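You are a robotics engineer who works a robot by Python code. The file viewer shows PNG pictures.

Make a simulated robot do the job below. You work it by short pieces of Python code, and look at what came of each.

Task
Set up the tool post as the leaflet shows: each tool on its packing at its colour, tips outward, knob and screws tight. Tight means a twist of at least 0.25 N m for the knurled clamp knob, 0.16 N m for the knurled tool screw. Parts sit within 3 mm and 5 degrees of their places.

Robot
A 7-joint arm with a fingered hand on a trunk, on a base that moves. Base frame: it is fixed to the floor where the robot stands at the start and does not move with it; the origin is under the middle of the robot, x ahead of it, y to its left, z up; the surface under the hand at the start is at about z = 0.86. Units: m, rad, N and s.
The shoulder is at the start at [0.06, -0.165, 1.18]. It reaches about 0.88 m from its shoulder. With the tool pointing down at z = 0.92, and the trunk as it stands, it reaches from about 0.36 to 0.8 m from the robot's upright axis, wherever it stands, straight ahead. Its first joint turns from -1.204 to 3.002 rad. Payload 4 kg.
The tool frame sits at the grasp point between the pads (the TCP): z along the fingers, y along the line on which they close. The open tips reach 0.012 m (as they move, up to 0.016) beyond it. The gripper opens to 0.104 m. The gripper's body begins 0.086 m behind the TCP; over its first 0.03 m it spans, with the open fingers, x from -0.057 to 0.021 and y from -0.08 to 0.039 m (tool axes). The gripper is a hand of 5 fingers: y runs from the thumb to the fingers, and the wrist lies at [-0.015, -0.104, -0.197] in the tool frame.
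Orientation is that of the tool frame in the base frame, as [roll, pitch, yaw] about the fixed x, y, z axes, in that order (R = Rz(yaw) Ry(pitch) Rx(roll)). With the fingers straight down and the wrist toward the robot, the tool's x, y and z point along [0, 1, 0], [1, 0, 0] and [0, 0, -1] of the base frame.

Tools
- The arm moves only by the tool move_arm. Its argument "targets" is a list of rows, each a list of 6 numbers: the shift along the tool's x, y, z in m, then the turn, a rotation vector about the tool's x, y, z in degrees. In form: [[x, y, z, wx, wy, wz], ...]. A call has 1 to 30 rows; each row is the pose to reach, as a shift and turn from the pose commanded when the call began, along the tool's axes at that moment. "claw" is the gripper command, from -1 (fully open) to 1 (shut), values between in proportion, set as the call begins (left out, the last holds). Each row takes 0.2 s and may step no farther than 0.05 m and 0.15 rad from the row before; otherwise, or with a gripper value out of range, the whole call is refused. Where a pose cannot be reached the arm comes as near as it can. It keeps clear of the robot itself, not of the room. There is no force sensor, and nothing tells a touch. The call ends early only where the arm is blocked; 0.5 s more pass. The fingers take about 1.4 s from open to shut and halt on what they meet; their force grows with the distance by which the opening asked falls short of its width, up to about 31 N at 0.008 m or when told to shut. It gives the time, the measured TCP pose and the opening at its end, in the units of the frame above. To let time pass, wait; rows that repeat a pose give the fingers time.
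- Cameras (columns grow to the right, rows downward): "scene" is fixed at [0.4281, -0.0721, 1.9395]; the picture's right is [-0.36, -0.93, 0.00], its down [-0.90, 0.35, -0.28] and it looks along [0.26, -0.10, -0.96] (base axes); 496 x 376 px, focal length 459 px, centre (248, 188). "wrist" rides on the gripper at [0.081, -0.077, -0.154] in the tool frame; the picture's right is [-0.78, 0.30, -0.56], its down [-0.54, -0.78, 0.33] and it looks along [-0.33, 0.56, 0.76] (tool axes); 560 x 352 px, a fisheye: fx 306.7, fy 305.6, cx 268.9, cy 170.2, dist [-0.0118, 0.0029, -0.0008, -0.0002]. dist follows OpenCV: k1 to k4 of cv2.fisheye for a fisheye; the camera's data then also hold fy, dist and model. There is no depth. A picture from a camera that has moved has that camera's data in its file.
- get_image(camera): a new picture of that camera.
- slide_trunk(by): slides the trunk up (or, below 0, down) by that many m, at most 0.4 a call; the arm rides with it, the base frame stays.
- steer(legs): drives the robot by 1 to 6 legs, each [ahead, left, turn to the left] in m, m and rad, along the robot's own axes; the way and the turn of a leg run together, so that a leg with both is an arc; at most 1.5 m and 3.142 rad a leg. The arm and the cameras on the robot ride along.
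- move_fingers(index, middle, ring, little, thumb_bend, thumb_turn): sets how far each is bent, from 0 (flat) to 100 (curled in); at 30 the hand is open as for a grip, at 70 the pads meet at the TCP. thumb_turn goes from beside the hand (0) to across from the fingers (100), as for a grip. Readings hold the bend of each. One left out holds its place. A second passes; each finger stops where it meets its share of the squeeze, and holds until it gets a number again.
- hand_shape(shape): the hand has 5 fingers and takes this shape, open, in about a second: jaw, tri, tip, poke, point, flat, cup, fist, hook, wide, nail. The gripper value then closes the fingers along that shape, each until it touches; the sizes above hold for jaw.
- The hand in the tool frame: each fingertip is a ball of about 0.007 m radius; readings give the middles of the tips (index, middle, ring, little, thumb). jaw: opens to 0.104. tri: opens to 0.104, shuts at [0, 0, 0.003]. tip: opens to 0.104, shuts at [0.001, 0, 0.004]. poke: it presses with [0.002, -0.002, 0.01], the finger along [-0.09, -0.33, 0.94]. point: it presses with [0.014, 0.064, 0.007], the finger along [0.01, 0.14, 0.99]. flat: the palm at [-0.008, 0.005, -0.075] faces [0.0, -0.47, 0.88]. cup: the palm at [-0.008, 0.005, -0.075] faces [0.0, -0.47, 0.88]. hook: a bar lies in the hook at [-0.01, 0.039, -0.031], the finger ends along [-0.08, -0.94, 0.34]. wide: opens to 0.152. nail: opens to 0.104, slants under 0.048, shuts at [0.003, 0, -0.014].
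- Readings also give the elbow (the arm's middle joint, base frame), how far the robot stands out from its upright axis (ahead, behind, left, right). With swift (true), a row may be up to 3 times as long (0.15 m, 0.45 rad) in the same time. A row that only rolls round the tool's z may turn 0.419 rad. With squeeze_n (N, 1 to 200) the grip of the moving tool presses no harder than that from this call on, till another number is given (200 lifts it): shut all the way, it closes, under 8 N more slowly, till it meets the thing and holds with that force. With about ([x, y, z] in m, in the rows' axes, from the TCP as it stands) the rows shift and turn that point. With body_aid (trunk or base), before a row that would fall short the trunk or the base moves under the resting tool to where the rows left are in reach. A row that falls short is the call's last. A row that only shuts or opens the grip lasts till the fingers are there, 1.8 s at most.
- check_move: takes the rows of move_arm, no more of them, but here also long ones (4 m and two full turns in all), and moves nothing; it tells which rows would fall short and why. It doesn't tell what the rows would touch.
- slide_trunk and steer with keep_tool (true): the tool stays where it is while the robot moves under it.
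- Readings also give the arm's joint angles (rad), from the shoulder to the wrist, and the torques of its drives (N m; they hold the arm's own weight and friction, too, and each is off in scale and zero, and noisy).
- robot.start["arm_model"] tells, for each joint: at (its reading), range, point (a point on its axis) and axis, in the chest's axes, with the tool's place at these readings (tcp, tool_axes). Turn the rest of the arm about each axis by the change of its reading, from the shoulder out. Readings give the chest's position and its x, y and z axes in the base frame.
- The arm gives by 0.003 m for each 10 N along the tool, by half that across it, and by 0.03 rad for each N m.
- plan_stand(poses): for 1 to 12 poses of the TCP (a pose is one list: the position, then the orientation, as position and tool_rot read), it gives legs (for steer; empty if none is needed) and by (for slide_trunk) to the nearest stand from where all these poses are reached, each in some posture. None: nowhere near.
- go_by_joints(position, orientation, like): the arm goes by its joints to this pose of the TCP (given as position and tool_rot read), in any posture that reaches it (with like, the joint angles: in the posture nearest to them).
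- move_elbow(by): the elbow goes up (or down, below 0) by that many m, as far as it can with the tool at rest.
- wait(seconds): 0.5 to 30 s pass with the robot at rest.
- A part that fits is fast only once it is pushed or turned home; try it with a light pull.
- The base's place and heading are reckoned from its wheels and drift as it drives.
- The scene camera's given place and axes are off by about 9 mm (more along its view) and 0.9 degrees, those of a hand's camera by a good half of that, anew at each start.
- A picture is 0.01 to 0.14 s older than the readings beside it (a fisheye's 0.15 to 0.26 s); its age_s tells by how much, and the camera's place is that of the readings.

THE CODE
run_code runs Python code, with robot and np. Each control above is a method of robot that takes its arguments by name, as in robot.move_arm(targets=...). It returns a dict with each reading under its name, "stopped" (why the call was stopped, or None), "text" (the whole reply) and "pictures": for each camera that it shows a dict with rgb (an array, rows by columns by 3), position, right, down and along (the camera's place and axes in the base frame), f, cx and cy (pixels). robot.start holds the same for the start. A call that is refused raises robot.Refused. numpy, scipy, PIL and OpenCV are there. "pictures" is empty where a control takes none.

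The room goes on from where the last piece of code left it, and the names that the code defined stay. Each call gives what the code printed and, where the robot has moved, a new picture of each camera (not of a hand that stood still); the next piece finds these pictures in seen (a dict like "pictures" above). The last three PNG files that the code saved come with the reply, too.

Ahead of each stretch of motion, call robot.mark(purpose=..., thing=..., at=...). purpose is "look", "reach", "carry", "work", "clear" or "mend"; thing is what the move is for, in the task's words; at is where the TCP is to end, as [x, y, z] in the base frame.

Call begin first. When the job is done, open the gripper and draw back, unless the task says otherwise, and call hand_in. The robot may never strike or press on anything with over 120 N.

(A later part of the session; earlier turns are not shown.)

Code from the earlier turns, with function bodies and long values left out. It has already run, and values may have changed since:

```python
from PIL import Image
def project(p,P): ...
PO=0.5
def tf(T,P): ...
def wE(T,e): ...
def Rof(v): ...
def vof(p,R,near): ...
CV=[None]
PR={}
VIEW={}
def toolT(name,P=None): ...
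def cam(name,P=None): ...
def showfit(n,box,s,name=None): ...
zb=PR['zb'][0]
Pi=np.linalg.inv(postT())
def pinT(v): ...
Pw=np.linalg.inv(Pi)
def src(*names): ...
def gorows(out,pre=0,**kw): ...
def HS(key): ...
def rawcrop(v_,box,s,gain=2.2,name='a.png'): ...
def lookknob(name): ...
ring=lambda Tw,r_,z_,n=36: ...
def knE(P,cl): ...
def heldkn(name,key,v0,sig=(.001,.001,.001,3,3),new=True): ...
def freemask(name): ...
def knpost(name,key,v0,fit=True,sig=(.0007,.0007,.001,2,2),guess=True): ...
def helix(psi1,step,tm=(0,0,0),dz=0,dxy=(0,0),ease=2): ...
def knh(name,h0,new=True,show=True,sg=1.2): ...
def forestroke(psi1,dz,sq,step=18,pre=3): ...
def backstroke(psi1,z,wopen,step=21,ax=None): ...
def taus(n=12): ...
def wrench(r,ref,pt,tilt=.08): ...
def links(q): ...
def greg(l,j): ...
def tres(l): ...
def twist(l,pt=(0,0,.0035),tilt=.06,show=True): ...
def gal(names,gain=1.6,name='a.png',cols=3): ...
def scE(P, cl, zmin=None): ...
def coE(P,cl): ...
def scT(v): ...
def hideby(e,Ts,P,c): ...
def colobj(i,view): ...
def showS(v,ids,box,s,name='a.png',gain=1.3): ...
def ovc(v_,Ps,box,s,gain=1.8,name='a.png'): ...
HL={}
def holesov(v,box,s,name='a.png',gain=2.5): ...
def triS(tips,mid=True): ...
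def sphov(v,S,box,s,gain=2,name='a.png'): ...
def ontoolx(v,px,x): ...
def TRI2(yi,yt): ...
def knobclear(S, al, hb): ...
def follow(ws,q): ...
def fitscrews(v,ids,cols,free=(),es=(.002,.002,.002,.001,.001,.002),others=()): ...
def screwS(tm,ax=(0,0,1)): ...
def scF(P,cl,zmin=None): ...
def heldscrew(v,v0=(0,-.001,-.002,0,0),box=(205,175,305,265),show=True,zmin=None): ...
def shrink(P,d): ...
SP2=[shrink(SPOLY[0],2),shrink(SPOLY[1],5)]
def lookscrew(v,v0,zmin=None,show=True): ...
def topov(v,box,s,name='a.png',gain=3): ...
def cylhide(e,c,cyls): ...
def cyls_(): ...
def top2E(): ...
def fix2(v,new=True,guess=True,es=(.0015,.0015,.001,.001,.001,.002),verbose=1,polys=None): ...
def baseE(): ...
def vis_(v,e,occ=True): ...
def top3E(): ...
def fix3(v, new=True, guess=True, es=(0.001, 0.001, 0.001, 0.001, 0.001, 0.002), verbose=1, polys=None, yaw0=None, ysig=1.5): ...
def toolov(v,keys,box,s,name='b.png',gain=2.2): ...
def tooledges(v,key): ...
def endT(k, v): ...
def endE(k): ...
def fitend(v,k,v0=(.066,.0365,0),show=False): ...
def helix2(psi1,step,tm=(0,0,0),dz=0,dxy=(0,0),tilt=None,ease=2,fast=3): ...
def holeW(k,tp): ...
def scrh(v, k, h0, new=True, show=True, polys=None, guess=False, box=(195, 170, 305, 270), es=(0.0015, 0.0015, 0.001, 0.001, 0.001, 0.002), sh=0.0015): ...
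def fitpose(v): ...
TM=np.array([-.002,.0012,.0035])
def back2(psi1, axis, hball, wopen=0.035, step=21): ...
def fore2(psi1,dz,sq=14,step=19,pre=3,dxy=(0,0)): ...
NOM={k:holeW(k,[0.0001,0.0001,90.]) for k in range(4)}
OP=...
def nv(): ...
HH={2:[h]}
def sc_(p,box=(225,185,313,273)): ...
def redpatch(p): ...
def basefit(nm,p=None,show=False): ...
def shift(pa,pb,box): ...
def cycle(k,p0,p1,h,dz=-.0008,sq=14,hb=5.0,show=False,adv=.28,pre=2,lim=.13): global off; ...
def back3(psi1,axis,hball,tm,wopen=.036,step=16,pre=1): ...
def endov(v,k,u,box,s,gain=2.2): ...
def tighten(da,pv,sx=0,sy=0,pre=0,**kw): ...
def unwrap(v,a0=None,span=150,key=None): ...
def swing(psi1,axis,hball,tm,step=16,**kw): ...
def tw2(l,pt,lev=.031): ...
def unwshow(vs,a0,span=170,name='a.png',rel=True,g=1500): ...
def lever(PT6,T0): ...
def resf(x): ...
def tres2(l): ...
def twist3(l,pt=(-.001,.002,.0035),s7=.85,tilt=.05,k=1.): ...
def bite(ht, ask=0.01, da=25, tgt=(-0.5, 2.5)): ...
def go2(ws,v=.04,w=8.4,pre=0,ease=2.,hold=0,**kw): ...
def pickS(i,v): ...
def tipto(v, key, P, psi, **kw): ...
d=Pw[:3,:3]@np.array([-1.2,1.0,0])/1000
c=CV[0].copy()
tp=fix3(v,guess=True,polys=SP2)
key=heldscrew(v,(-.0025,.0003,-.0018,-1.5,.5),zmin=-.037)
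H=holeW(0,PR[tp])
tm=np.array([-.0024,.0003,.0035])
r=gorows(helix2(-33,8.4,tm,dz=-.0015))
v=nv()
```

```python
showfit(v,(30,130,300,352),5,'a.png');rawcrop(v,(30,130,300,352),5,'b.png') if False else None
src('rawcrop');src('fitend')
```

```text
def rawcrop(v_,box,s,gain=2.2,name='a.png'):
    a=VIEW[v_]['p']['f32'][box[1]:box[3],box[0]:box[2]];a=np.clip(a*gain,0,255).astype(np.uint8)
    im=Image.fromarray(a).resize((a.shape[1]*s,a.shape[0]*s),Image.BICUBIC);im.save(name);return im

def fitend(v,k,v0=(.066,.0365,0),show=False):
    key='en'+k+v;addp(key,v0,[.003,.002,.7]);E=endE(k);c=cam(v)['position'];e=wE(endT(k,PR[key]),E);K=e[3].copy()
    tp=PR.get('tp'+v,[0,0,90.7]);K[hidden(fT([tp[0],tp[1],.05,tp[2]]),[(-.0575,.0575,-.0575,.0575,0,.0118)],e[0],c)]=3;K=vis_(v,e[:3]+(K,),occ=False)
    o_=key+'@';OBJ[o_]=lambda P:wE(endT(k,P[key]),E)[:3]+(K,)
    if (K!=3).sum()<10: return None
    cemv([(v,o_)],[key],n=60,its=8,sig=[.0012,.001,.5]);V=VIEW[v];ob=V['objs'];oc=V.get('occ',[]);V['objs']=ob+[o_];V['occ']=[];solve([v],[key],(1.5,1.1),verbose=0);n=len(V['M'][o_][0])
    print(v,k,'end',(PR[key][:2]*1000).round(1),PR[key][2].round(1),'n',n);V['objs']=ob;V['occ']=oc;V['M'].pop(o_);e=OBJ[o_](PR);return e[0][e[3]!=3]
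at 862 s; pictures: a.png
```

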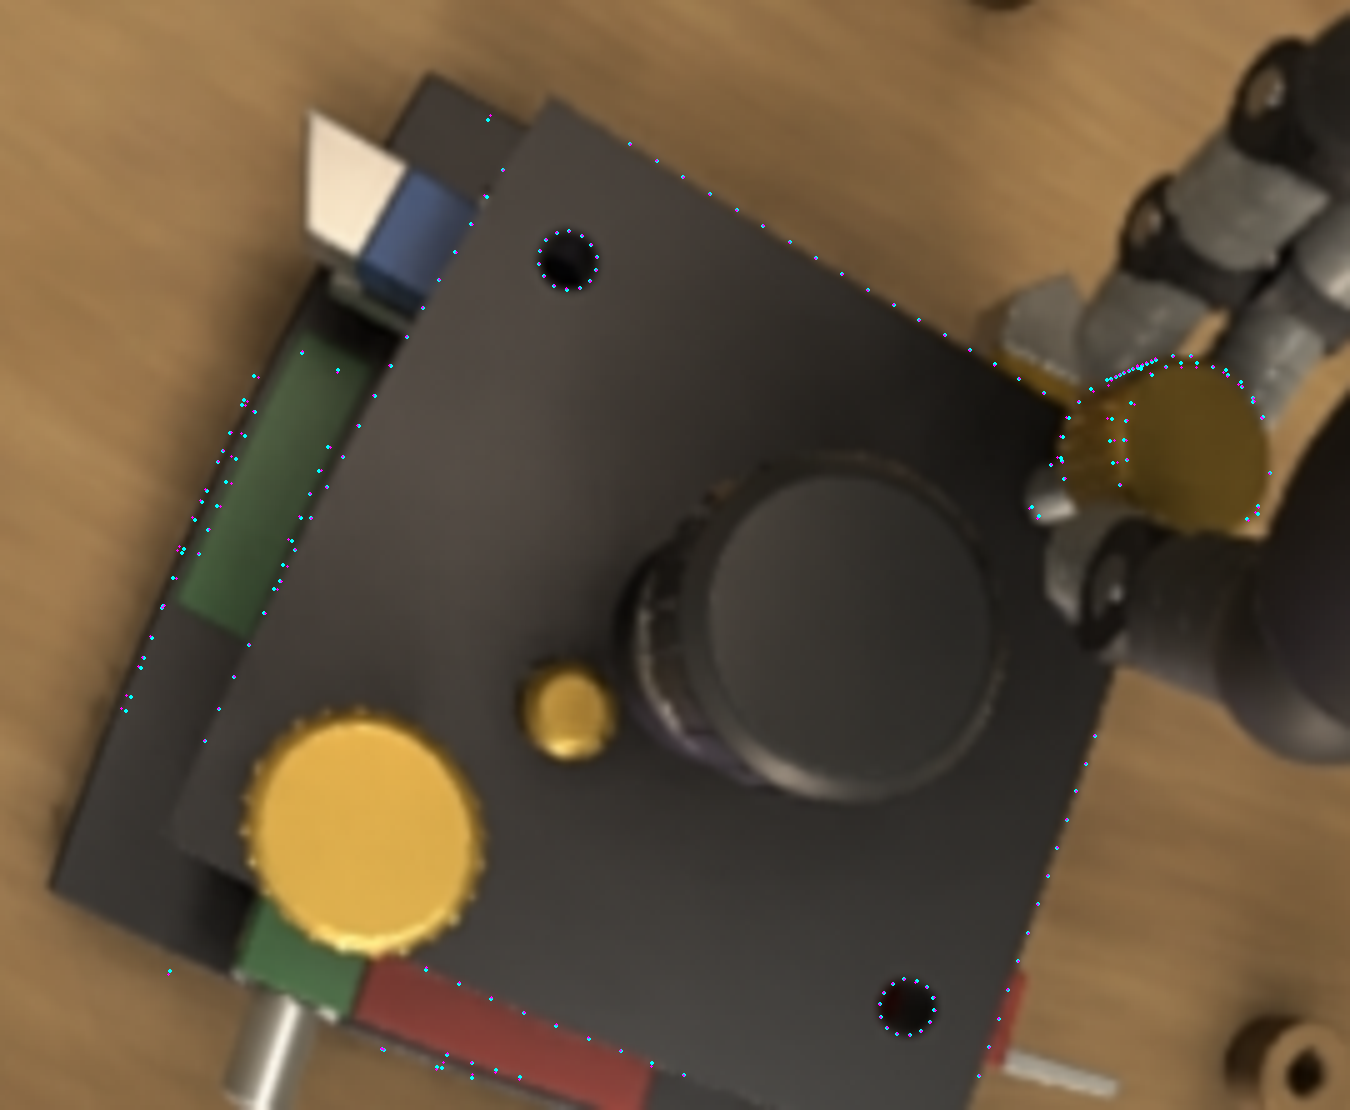

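```python
for vv in ['W305','W308','W309']:
    for k in 'grb':
        try: fitend(vv,k)
        except Exception as e: print(vv,k,e)
for vv in ['W305','W306','W307','W308','W309']: print(vv,(PR['e_'+vv][:3]*1000).round(1))
```

```text
W305 g end [68.  36.8] -0.2 n 19
W305 r end [65.7 36.7] 0.2 n 21
W308 g end [68.1 36.7] -0.2 n 19
W308 r end [65.6 36.7] 0.3 n 21
W309 g end [65.5 39. ] -0.0 n 19
W309 r end [64.  37.1] -0.1 n 10
W309 b end [65.2 36.2] -0.1 n 19
W305 [ 1.7 -1.7  0.5]
W306 [ 1.8 -1.3  1.3]
W307 [ 2.6 -1.4  1.4]
W308 [ 1.2 -2.2  0.3]
W309 [ 0.4 -2.6 -0.2]
at 862 s; pictures: none, as the robot has not moved
```

```python
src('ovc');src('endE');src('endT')
def ptsend(k,p):
    e=wE(endT(k,p),endE(k));return e[0]
from PIL import ImageDraw
def ov2(v,sets,box,s,name='a.png',gain=1.6):
    im=rawcrop(v,box,s,gain,name);d=ImageDraw.Draw(im);c=cam(v)
    for P_,col in sets:
        uv=project(c,P_)
        for u_,w_ in uv:
            x=(u_-box[0]+.5-PO)*s;y=(w_-box[1]+.5-PO)*s;d.ellipse([x-1.5,y-1.5,x+1.5,y+1.5],fill=col)
    im.save(name)
ov2('W309',[(ptsend('g',[.0681,.0367,-.2]),'cyan'),(ptsend('g',[.0655,.039,0]),'magenta')],(55,285,135,352),14,'a.png')
ov2('W308',[(ptsend('g',[.0681,.0367,-.2]),'cyan'),(ptsend('g',[.0655,.039,0]),'magenta')],(145,60,225,127),14,'b.png')
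```

```text
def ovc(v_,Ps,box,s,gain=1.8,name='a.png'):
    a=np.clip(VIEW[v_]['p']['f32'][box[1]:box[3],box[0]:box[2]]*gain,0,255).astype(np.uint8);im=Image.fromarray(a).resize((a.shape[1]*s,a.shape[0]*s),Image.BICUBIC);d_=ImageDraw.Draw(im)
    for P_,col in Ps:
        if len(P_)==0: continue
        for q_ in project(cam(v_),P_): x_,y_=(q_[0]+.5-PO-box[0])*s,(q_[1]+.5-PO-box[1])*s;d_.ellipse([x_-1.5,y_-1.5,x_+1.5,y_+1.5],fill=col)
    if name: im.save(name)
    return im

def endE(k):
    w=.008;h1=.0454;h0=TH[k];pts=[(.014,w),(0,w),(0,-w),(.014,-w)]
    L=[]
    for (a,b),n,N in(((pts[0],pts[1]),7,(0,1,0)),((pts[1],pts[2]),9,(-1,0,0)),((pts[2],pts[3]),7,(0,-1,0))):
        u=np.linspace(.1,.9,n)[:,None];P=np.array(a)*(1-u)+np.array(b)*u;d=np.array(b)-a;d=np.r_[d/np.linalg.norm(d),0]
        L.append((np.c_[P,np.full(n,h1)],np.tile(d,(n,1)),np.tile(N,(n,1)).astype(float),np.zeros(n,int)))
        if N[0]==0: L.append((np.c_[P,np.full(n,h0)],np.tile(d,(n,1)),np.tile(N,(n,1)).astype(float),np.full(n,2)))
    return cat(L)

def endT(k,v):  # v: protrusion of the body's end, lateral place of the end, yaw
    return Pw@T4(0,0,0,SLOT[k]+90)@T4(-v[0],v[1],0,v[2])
at 862 s; pictures: a.png, b.png
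```

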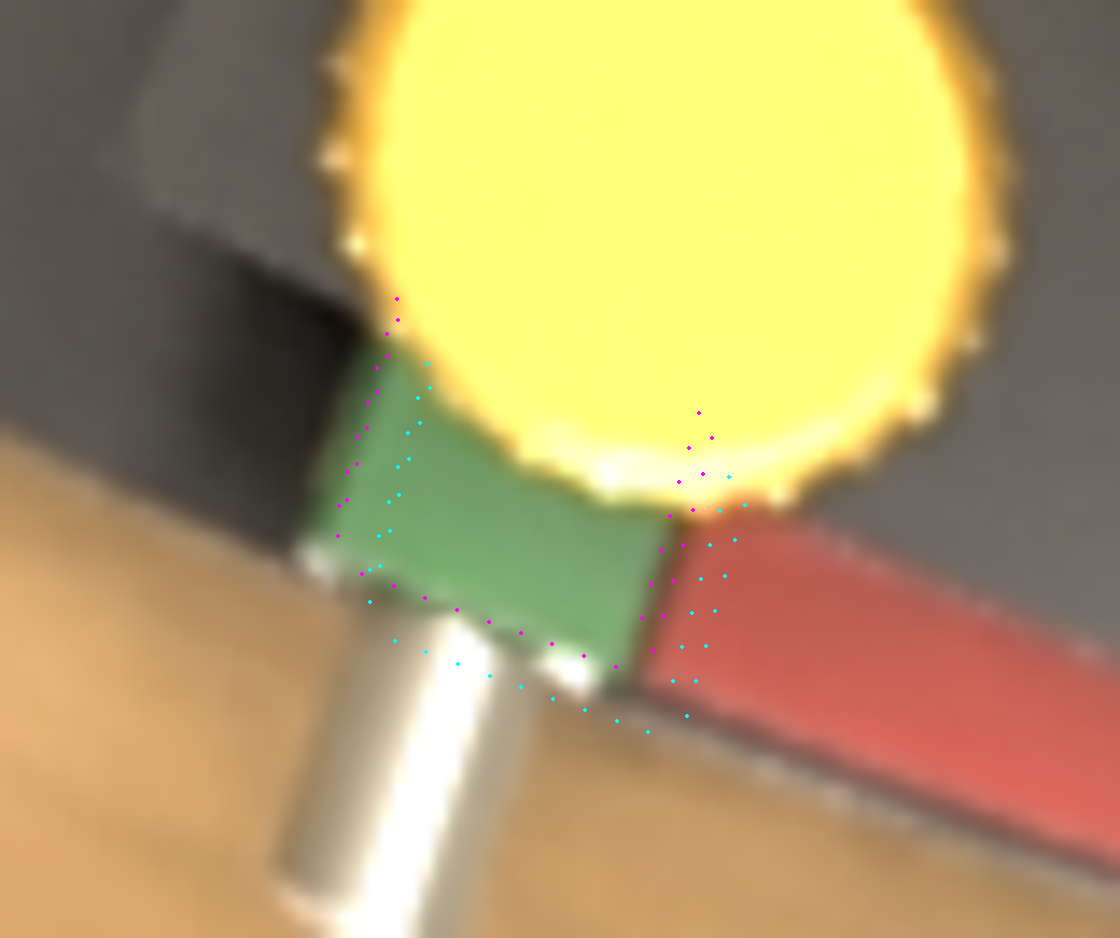

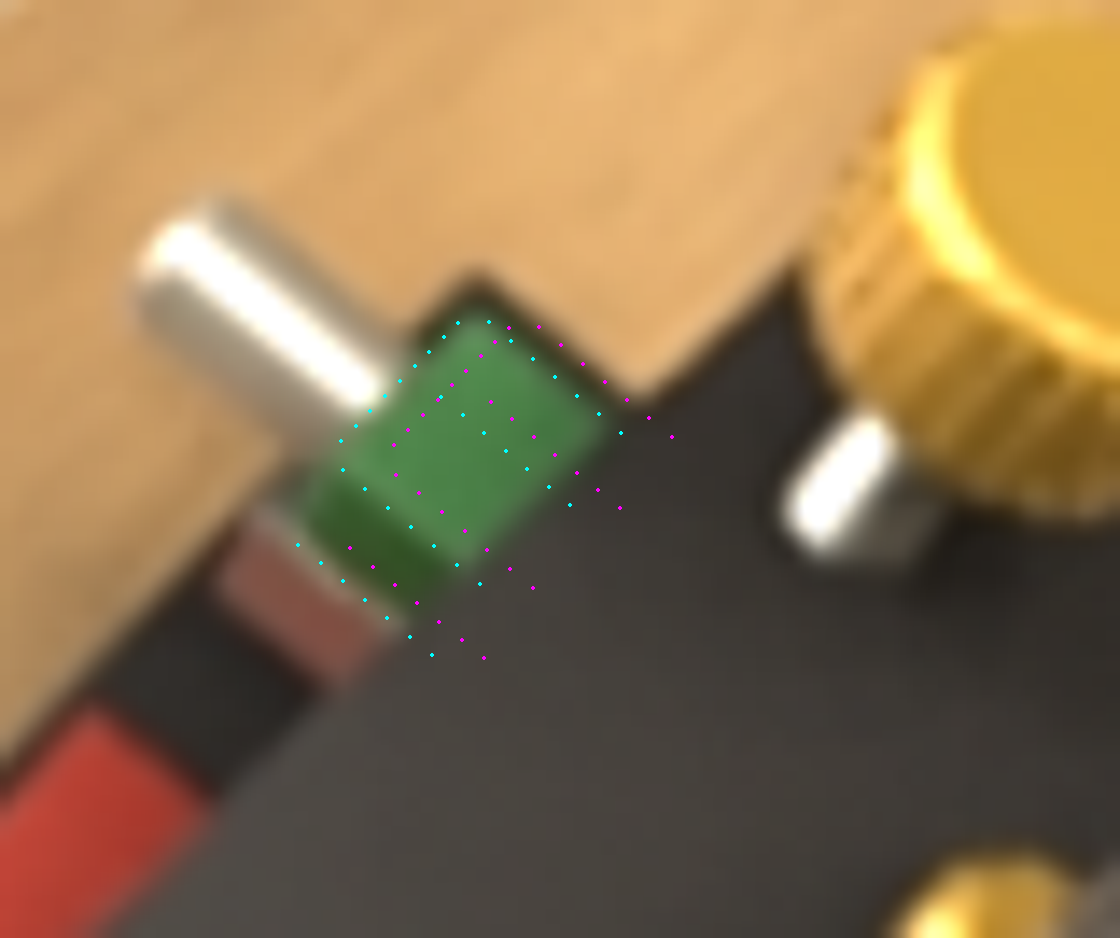

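```python
import io,contextlib
rows=[]
for i in range(255,310):
    vv='W%d'%i
    if vv not in VIEW or 'tp'+vv not in PR: continue
    o=[]
    for k in 'gr':
        with contextlib.redirect_stdout(io.StringIO()):
            try: e=fitend(vv,k,v0=(.067,.037,0))
            except Exception as ex: e=None
        o.append('%s %s'%(k,(PR['en'+k+vv][:2]*1000).round(1) if e is not None else None))
    T=toolT(vv);print(vv,'psi %4.0f'%vof(T[:3,3],T[:3,:3],30)[3],'plate %.1f'%PR['tp'+vv][2],'h %s'%(round((PR['sh'+vv][2]-zb)*1000,1) if 'sh'+vv in PR else '-'),*o)
```

```text
W262 psi   85 plate 90.9 h - g [66.5 35.8] r [65.7 37.7]
W263 psi   85 plate 90.9 h - g [66.8 35.5] r [66.3 36.6]
W264 psi   85 plate 91.2 h - g [66.8 35.6] r [66.  37.6]
W265 psi   85 plate 90.9 h - g [66.9 35.7] r [66.2 36.3]
W266 psi   85 plate 88.2 h - g [68.2 36.7] r [66.2 36.4]
W267 psi  -20 plate 89.3 h 101.0 g [66.2 36.5] r None
W268 psi   85 plate 89.7 h 100.4 g [66.9 36.8] r [66.  36.9]
W269 psi   85 plate 91.0 h 100.6 g [68.4 36.8] r [65.8 36. ]
W270 psi   85 plate 89.4 h 100.0 g [68.1 36.8] r [65.8 36.2]
W271 psi   85 plate 88.6 h 99.8 g [68.1 36.7] r [65.8 36.3]
W272 psi   85 plate 88.5 h 99.9 g [68.2 37. ] r [65.6 36. ]
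W273 psi   85 plate 88.1 h 99.5 g [66.9 36.7] r [65.8 36. ]
W274 psi   86 plate 89.1 h 99.4 g [68.4 36.9] r [65.9 36.2]
W275 psi   86 plate 89.5 h 98.4 g [68.4 36.8] r [65.6 36.2]
W276 psi   86 plate 90.4 h 98.0 g [67.4 36.7] r [65.7 35.7]
W277 psi   86 plate 91.3 h 97.7 g [68.4 36.7] r [65.9 36.7]
W278 psi  -20 plate 92.7 h - g [66.4 36.7] r None
W279 psi   50 plate 93.2 h 97.9 g [66.5 36.8] r None
W280 psi   50 plate 91.2 h 97.6 g [66.7 36.7] r None
W281 psi   36 plate 88.9 h 97.4 g [66.3 36.6] r None
W282 psi   28 plate 92.9 h 93.8 g [66.5 36.7] r None
W283 psi   42 plate 93.0 h 98.3 g [66.6 36.6] r None
W284 psi   42 plate 88.9 h 97.7 g [68.1 36.6] r None
W285 psi   28 plate 87.7 h 97.9 g [67.9 36.3] r None
W286 psi   18 plate 87.1 h 97.7 g [66.5 36.2] r [65.8 36.7]
W287 psi    7 plate 87.0 h 97.6 g [66.6 36.4] r [65.8 36.2]
W288 psi   48 plate 87.1 h 98.2 g [67.7 36.8] r None
W289 psi   24 plate 86.8 h 97.3 g [66.8 36.1] r None
W290 psi   18 plate 85.9 h 97.6 g [66.  36.2] r [65.9 37.4]
W291 psi   -1 plate 86.5 h 97.8 g [67.8 36.7] r [65.8 35.7]
W292 psi   48 plate 87.3 h 97.7 g [68.6 36.6] r None
W293 psi   48 plate 87.6 h 97.0 g [68.1 36.7] r None
W294 psi   31 plate 87.3 h 96.5 g [67.9 37.1] r None
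W295 psi   30 plate 92.7 h 96.8 g [66.7 36.9] r None
W296 psi   48 plate 94.2 h 97.5 g [68.1 36.5] r None
W297 psi   23 plate 87.6 h 97.3 g [67.8 35.9] r None
W298 psi   14 plate 87.7 h 97.6 g [66.5 36.2] r [65.9 37. ]
W299 psi   10 plate 86.6 h 96.8 g [66.5 36.1] r [66.  35.5]
W300 psi   48 plate 88.1 h 98.3 g [68.1 36.7] r None
W301 psi   24 plate 86.0 h 97.5 g [67.6 36.4] r None
W305 psi   70 plate 86.9 h - g [68.1 36.9] r [65.7 36.8]
W306 psi   70 plate 86.8 h - g [68.1 37. ] r [65.6 36.7]
W307 psi   70 plate 86.8 h - g [68.1 37. ] r [65.7 36.8]
W308 psi   70 plate 86.9 h - g [68.1 36.8] r [65.6 36.8]
W309 psi  -33 plate 84.0 h 100.6 g [65.4 39. ] r [67.  36.9]
at 862 s; pictures: none, as the robot has not moved
```

```python
off=np.array([-.0005,-.0009,.001])
r=back2(70,HL[0][:2]-off[:2],100.6-5.-off[2]*1000)
v=nv();h=scrh(v,0,100.6,polys=OP,guess=True);print((fitpose(v)-CV[0])[:3]*1000)
for k in 'gr': fitend(v,k,v0=(.067,.037,0))
```

```text
t 865.5 pose [0.6208, -0.2307, 0.9704, 69.8553, 0.034, 0.1146] w 0.0355 stopped None | err mm [-1.7 -0.6  2.8] [-0.14  0.03  0.11]
   q [1.084, 1.237, -1.239, 1.669, 1.934, -1.049, -0.995] tau [14.7, 3.47, 7.31, 2.97, 0.4, 0.54, -0.1] tips [0.0087, 0.0239, 0.0044] [0.0002, -0.025, 0.0028] chest z 1.265
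W310 head top h 101.9 plate [0.1 0.3] 87.22 off hole [-0.6 -0.2] cem 50.6 n 72 e [ 2.9  0.2 -0.1] head in tool [-1.6  3.4 -2.5]
[ 1.6738 -2.1391  1.2633]
W310 g end [68.  38.2] -0.2 n 16
W310 r end [65.6 36.7] 0.2 n 22
at 865 s; pictures: scene, wrist, a.png
```

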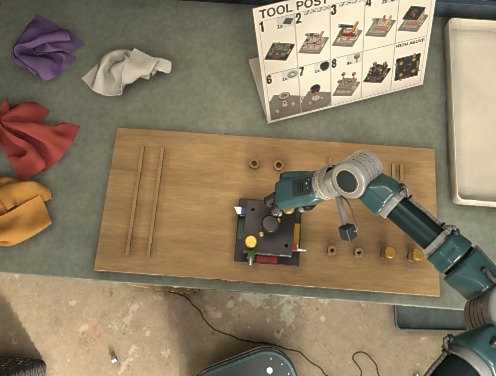

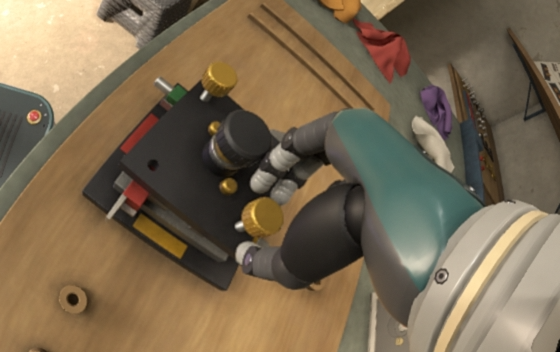

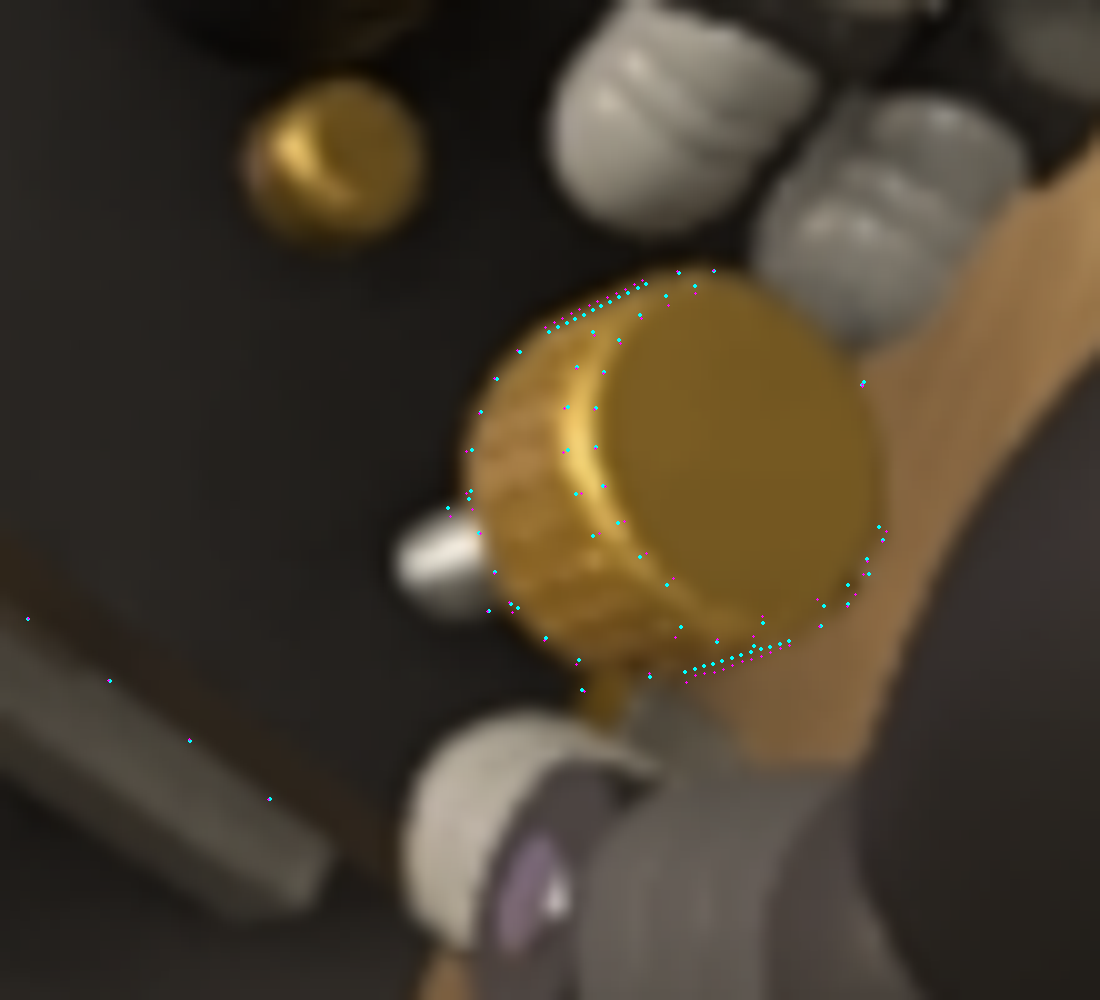

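```python
ims=[]
for vv in ['W308','W310']:
    uv=project(cam(vv),ptsend('g',[.0681,.0367,-.2])).mean(0).round().astype(int);b=(uv[0]-35,uv[1]-28,uv[0]+30,uv[1]+37)
    ims.append(ovc(vv,[(ptsend('g',[.0681,.0367,-.2]),'cyan')],b,12,1.8,None))
W=Image.new('RGB',(1560,780));W.paste(ims[0],(0,0));W.paste(ims[1],(780,0));W.save('a.png')
```

```text
at 865 s; pictures: a.png
```

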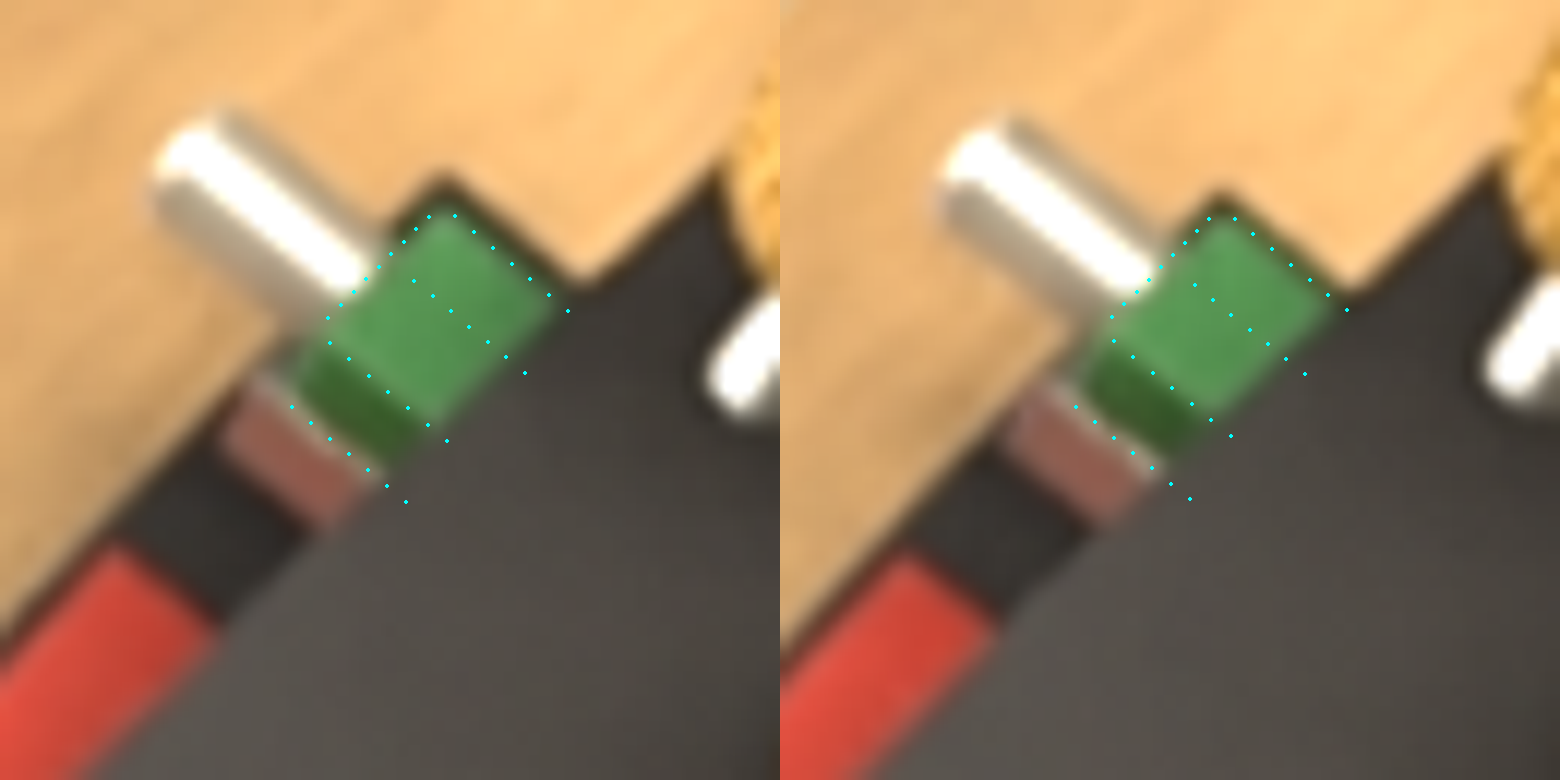

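```python
def tang(k):
    d=NOM[k][:2]-Pw[:2,3];return np.array([-d[1],d[0]])/np.linalg.norm(d)
def stroke(k,v,p1,drift,dz=-.0008,sq=14,ty=90.3,hb=5.0,gain=1.):
    # centre while closing, turn, and lead the head to its nominal place
    c=CV[0].copy();fp=fitpose(v);head=PR['sh'+v].copy();P=fp[:3]+Rof(fp)@TM;d=head-P;d[2]=np.clip(d[2]-hb/1000,-.001,.001)
    v1=c.copy();v1[:3]+=d*[.8,.8,.5]
    corr=(holeW(k,[.0001,.0001,ty])-holeW(k,PR['tp'+v]))[:2];corr=gain*tang(k)*(corr@tang(k))
    CV[0]=v1;out=helix2(p1,19,TM,dz=dz,dxy=np.array(drift)+corr,fast=1);CV[0]=c
    robot.mark(purpose='work',thing='knurled tool screw',at=[float(x) for x in out[-1][:3]])
    with contextlib.redirect_stdout(io.StringIO()) as f: r=gorows(np.r_[[v1]*2,out],claw=1,squeeze_n=sq,swift=True)
    if 'short' in f.getvalue() or r['stopped']: print(f.getvalue());raise Exception('stopped')
    w=twist3(r,pt=TM)[0];tp=(np.array(r['fingertips'])[[0,1,4]]*1000).round(1).tolist()
    print('t',r['t'],'twist %.2f'%w[5],'F',w[:3].round(1),'tips',tp,'shift',(d*1000).round(1),'corr',(corr*1000).round(1),'q2',r['joint angles'][1])
    return w,tp
w,tp_=stroke(0,v,-33,(.002,0))
v=nv();h=scrh(v,0,101.,polys=SP2,guess=False);print((fitpose(v)-CV[0])[:3]*1000)
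ovc(v,[(ptsend('g',[.0681,.0367,-.2]),'cyan')],(30,130,300,352),5,1.3,'b.png')
```

```text
t 867.6 twist -0.01 F [ 1.6 -0.3 -2.7] tips [[9.3, 13.4, 2.3], [-9.4, 16.6, 3.9], [-0.5, -17.0, 3.1]] shift [0.4 2.3 1. ] corr [2.6 1.2] q2 1.141
W311 head top h 100.2 plate [-0.6  0.1] 88.65 off hole [0.2 0. ] cem 37.6 n 53 e [ 0.8 -2.2 -0.3] head in tool [-2.7  1.2 -1.8]
[-1.0832 -1.5305  0.5908]
at 868 s; pictures: scene, wrist, a.png, b.png
```

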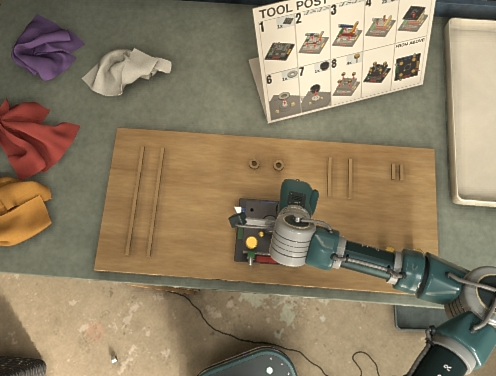

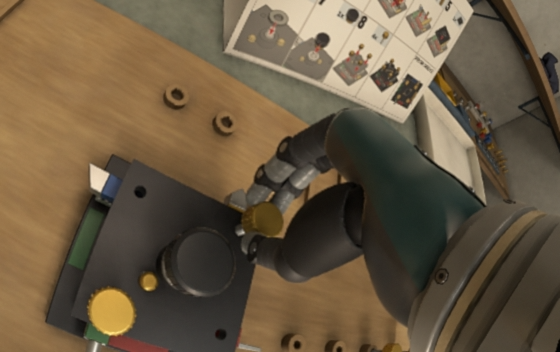

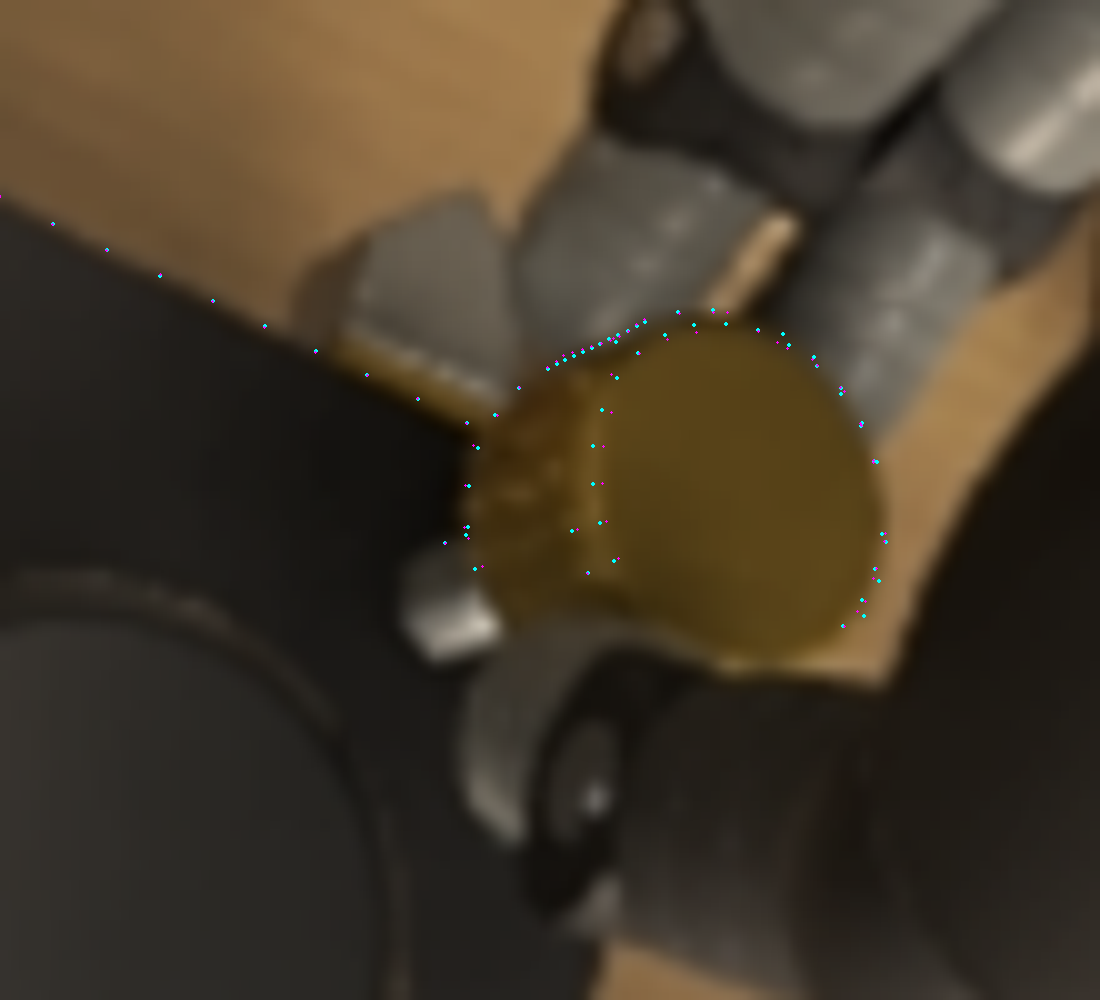

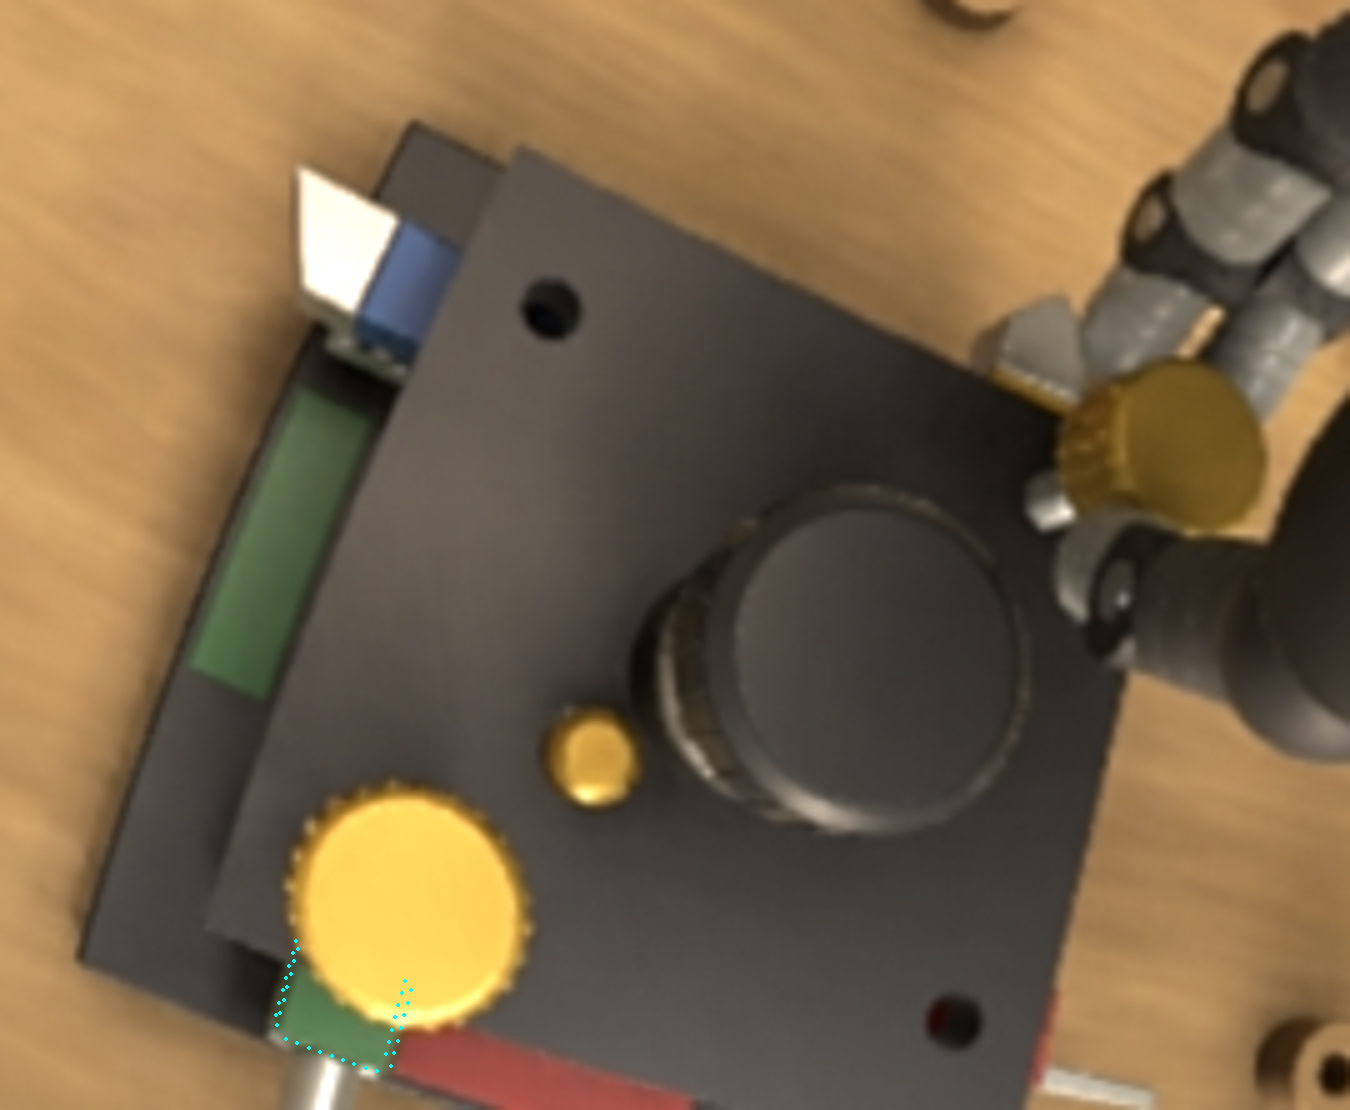

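```python
for k in 'grb': fitend(v,k,v0=(.067,.037,0))
OFF0={0:np.array([.0012,-.0017,.0011])}
def ret(k,p0,h,ty=None,hb=5.0,vv=None):
    # open, swing back over the head
    ax=HL[k][:2] if ty is None else holeW(k,[.0001,.0001,ty])[:2];o=OFF0[k]
    with contextlib.redirect_stdout(io.StringIO()) as f: r=back2(p0,ax-o[:2],h-hb-o[2]*1000)
    if 'short' in f.getvalue() or r['stopped']: print(f.getvalue());raise Exception('stopped')
    v=nv();h2=scrh(v,k,h,polys=OP,show=True,guess=False,es=(.002,.002,.0015,.001,.001,.002));d=(fitpose(v)-CV[0])[:3];OFF0[k]=.6*o+.4*d;print('     fit-cmd',(d*1000).round(1))
    HH.setdefault(k,[]).append(round(float(h2),1));return v,h2
v,h2=ret(0,70,100.8)
```

```text
W311 g end [67.9 37.7] 0.1 n 19
W311 b end [66.5 37.3] -0.0 n 24
W312 head top h 101.6 plate [0.1 0.6] 89.73 off hole [-0.6  0. ] cem 54.4 n 75 e [ 1.8 -1.4  1.1] head in tool [-2.6  2.7 -2.2]
     fit-cmd [ 1.4 -2.3  1.2]
at 871 s; pictures: scene, wrist, a.png
```

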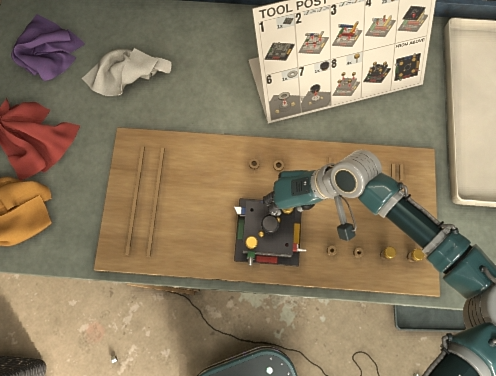

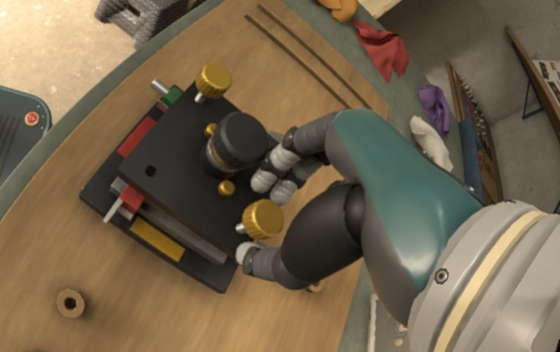

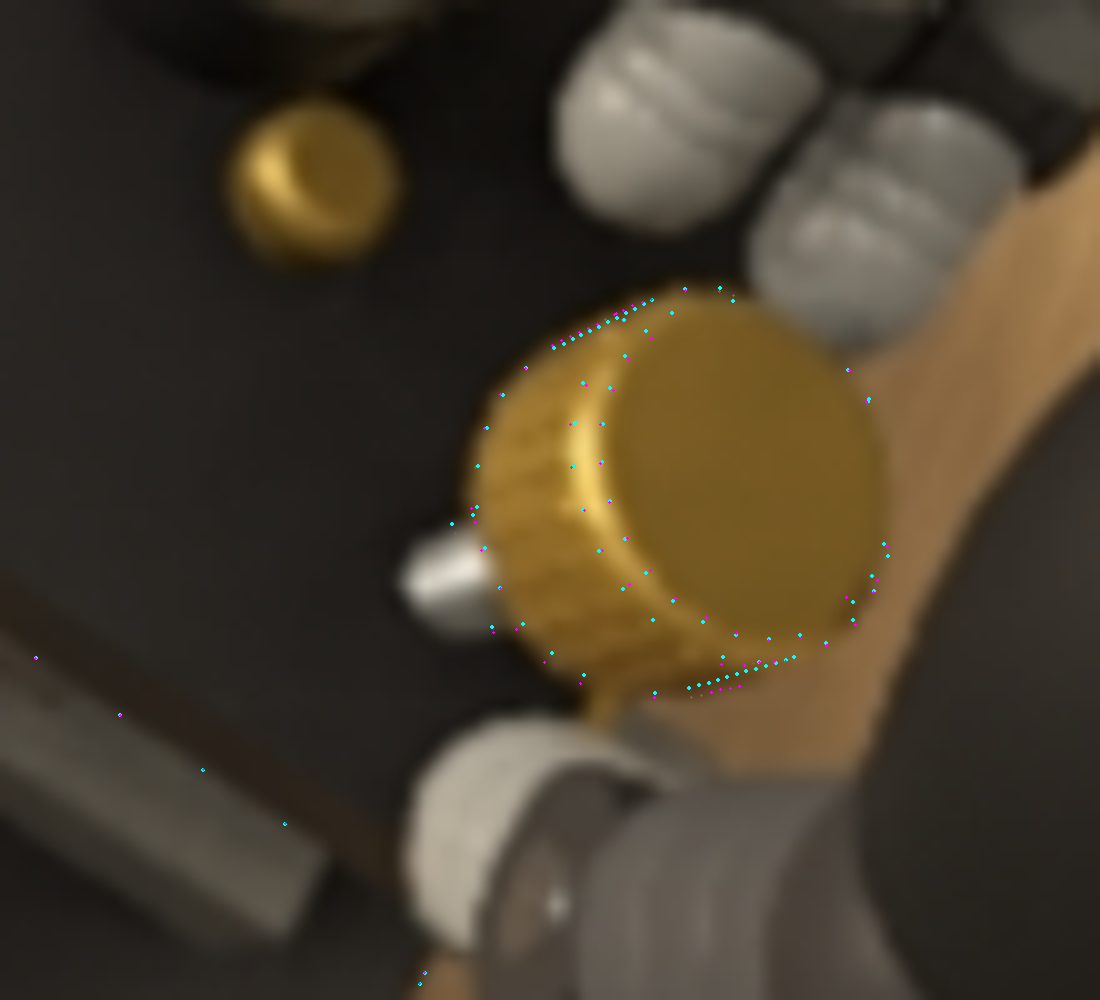

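```python
def rundown(k,v,h,p0,p1,drift,n,adv=.36,lim=.13):
    for i in range(n):
        w,tp_=stroke(k,v,p1,drift,gain=.7)
        if w[5]>lim or tp_[2][0]<-3.5: print('SEATED?');return None,h
        v,h2=ret(k,p0,h-adv,ty=90.3);h=.6*(h-adv)+.4*h2
    return v,h
v,h=rundown(0,v,101.4,70,-33,(.003,0),5);print(h,HH[0])
```

```text
t 873.3 twist 0.01 F [ 1.   1.2 -0.5] tips [[9.1, 13.4, 2.4], [-7.2, 16.2, 4.2], [-1.2, -16.6, 3.0]] shift [1.1 1.2 0.7] corr [0.1 0. ] q2 1.131
W313 head top h 100.7 plate [0.2 0.4] 92.52 off hole [-0.8 -0. ] cem 52.5 n 85 e [3.4 0.7 0.2] head in tool [-1.5  1.7 -2.4]
     fit-cmd [ 2.9 -1.5 -0.2]
t 879.6 twist -0.08 F [ 0.4  1.4 -0.9] tips [[7.7, 14.0, 2.7], [-7.9, 16.7, 2.6], [-0.3, -15.6, 2.1]] shift [-0.3  0.6  0.9] corr [-1.6 -0.7] q2 1.129
W314 head top h 100.8 plate [0.4 0. ] 90.24 off hole [-0.6 -0.2] cem 57.1 n 83 e [ 3.3 -1.4 -0.2] head in tool [-2.5  0.7 -1.3]
     fit-cmd [ 1.2 -1.5  1. ]
t 885.5 twist 0.01 F [ 0.2  0.6 -1.9] tips [[8.4, 11.7, 4.0], [-8.8, 15.7, 2.6], [-1.2, -16.9, 3.3]] shift [ 0.3 -0.6 -0.2] corr [-0.1 -0. ] q2 1.126
W315 head top h 100.6 plate [0.4 0.4] 91.2 off hole [-0.6 -0.6] cem 52.0 n 72 e [ 2.4 -0.6  0.8] head in tool [-3.1  1.1 -1.6]
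     fit-cmd [ 1.2 -1.2  1.1]
t 891.8 twist 0.05 F [1.8 3.2 1.6] tips [[9.5, 14.7, 3.3], [-8.0, 15.9, 4.0], [-1.5, -17.5, 3.3]] shift [ 1.1 -0.4  0.1] corr [-0.8 -0.4] q2 1.112
W316 head top h 100.7 plate [0.4 0.5] 91.31 off hole [-0.8 -0.4] cem 52.4 n 76 e [ 2.1 -0.9  0.4] head in tool [-1.9  2.1 -2.4]
     fit-cmd [ 1.8 -2.1  0.6]
t 897.7 twist 0.02 F [-0.6  3.8 -2. ] tips [[7.9, 12.6, 4.0], [-9.4, 16.3, 3.8], [-1.4, -16.1, 3.3]] shift [0.2 0.9 1. ] corr [-0.9 -0.4] q2 1.121
W317 head top h 100.0 plate [ 0.5 -0. ] 90.57 off hole [-0.7 -0.3] cem 52.4 n 80 e [ 3.1 -0.4 -0.7] head in tool [-1.7  0.9 -1.7]
     fit-cmd [ 1.8 -1.9  0.6]
99.96563206509106 [101.6, 100.7, 100.8, 100.6, 100.7, 100.0]
at 901 s; pictures: scene, wrist, a.png
```

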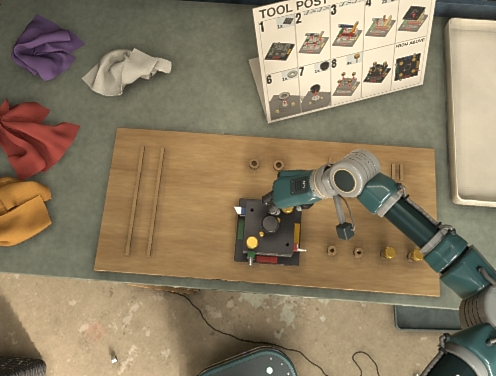

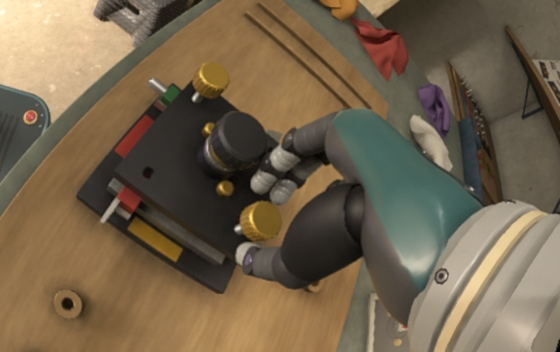

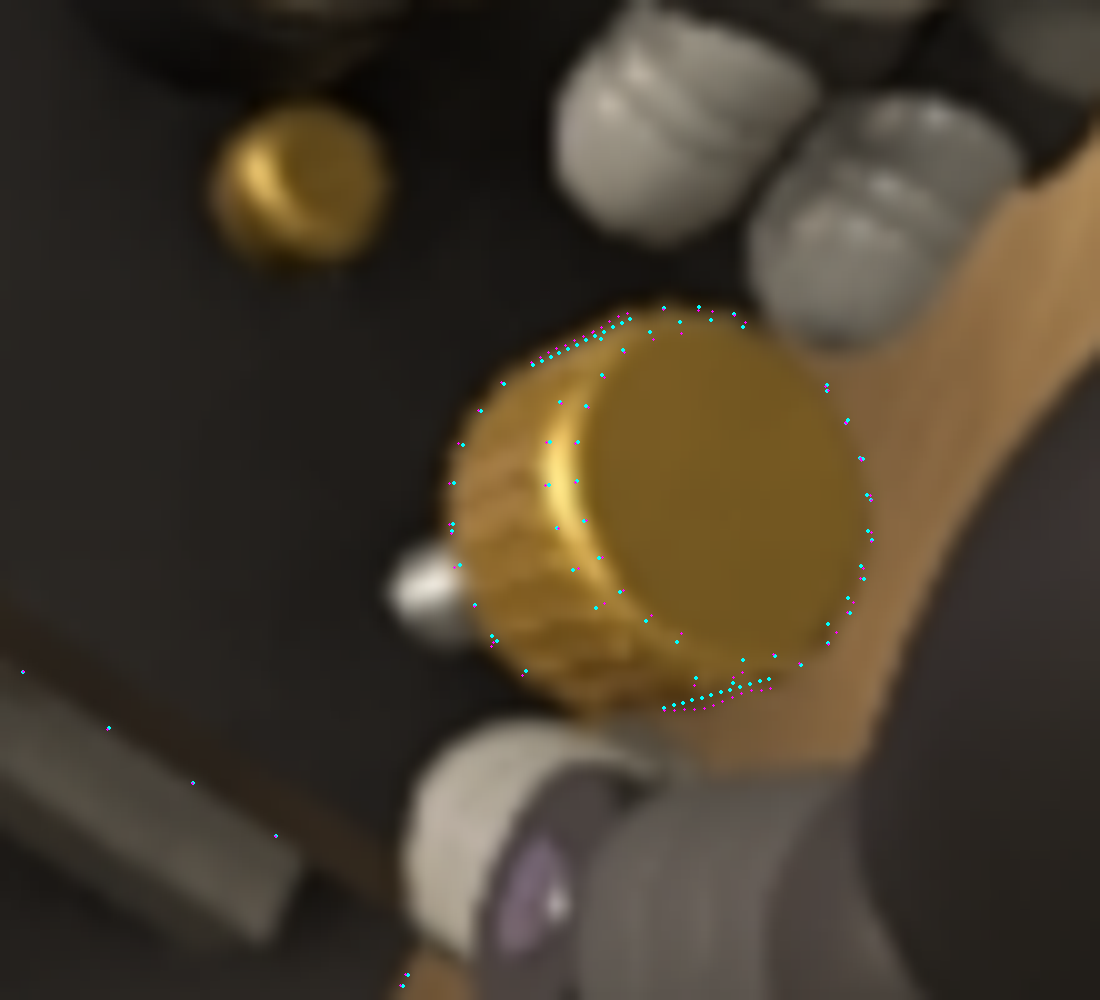

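```python
v,h=rundown(0,v,h,70,-33,(.0025,-.0005),3);print(h,HH[0])
```

```text
t 903.7 twist 0.01 F [-0.   1.5  2. ] tips [[7.8, 13.5, 4.5], [-8.6, 15.9, 4.3], [-0.6, -17.4, 2.6]] shift [-0.4 -0.2  0.2] corr [-0.3 -0.1] q2 1.121
W318 head top h 99.8 plate [ 0.1 -0.1] 90.27 off hole [-0.8 -0.1] cem 51.7 n 77 e [ 2.2 -1.8 -0.6] head in tool [-2.3  1.4 -2. ]
     fit-cmd [ 0.4 -2.2  0.4]
t 909.7 twist -0.07 F [1.7 1.  0.1] tips [[7.9, 12.7, 3.6], [-8.6, 15.8, 4.5], [-0.7, -17.2, 3.0]] shift [0.3 0.1 0.5] corr [0.1 0. ] q2 1.121
W319 head top h 99.1 plate [0.5 0.3] 91.45 off hole [-0.5  0. ] cem 52.2 n 79 e [ 3.6 -0.6  0. ] head in tool [-2.7  2.5 -1.4]
     fit-cmd [ 1.  -2.4  0.5]
t 915.6 twist -0.06 F [ 1.3  1.7 -0.8] tips [[8.5, 12.9, 3.3], [-8.1, 16.5, 4.3], [0.2, -16.8, 3.3]] shift [ 1.1  1.  -0.1] corr [-1.  -0.4] q2 1.119
W320 head top h 99.5 plate [0.4 0.2] 90.93 off hole [-0.8 -0.5] cem 55.2 n 83 e [ 1.8 -0.5  0.9] head in tool [-1.6  0.6 -1.1]
     fit-cmd [ 1.7 -2.1  1.6]
99.13715010542445 [101.6, 100.7, 100.8, 100.6, 100.7, 100.0, 99.8, 99.1, 99.5]
at 919 s; pictures: scene, wrist, a.png
```

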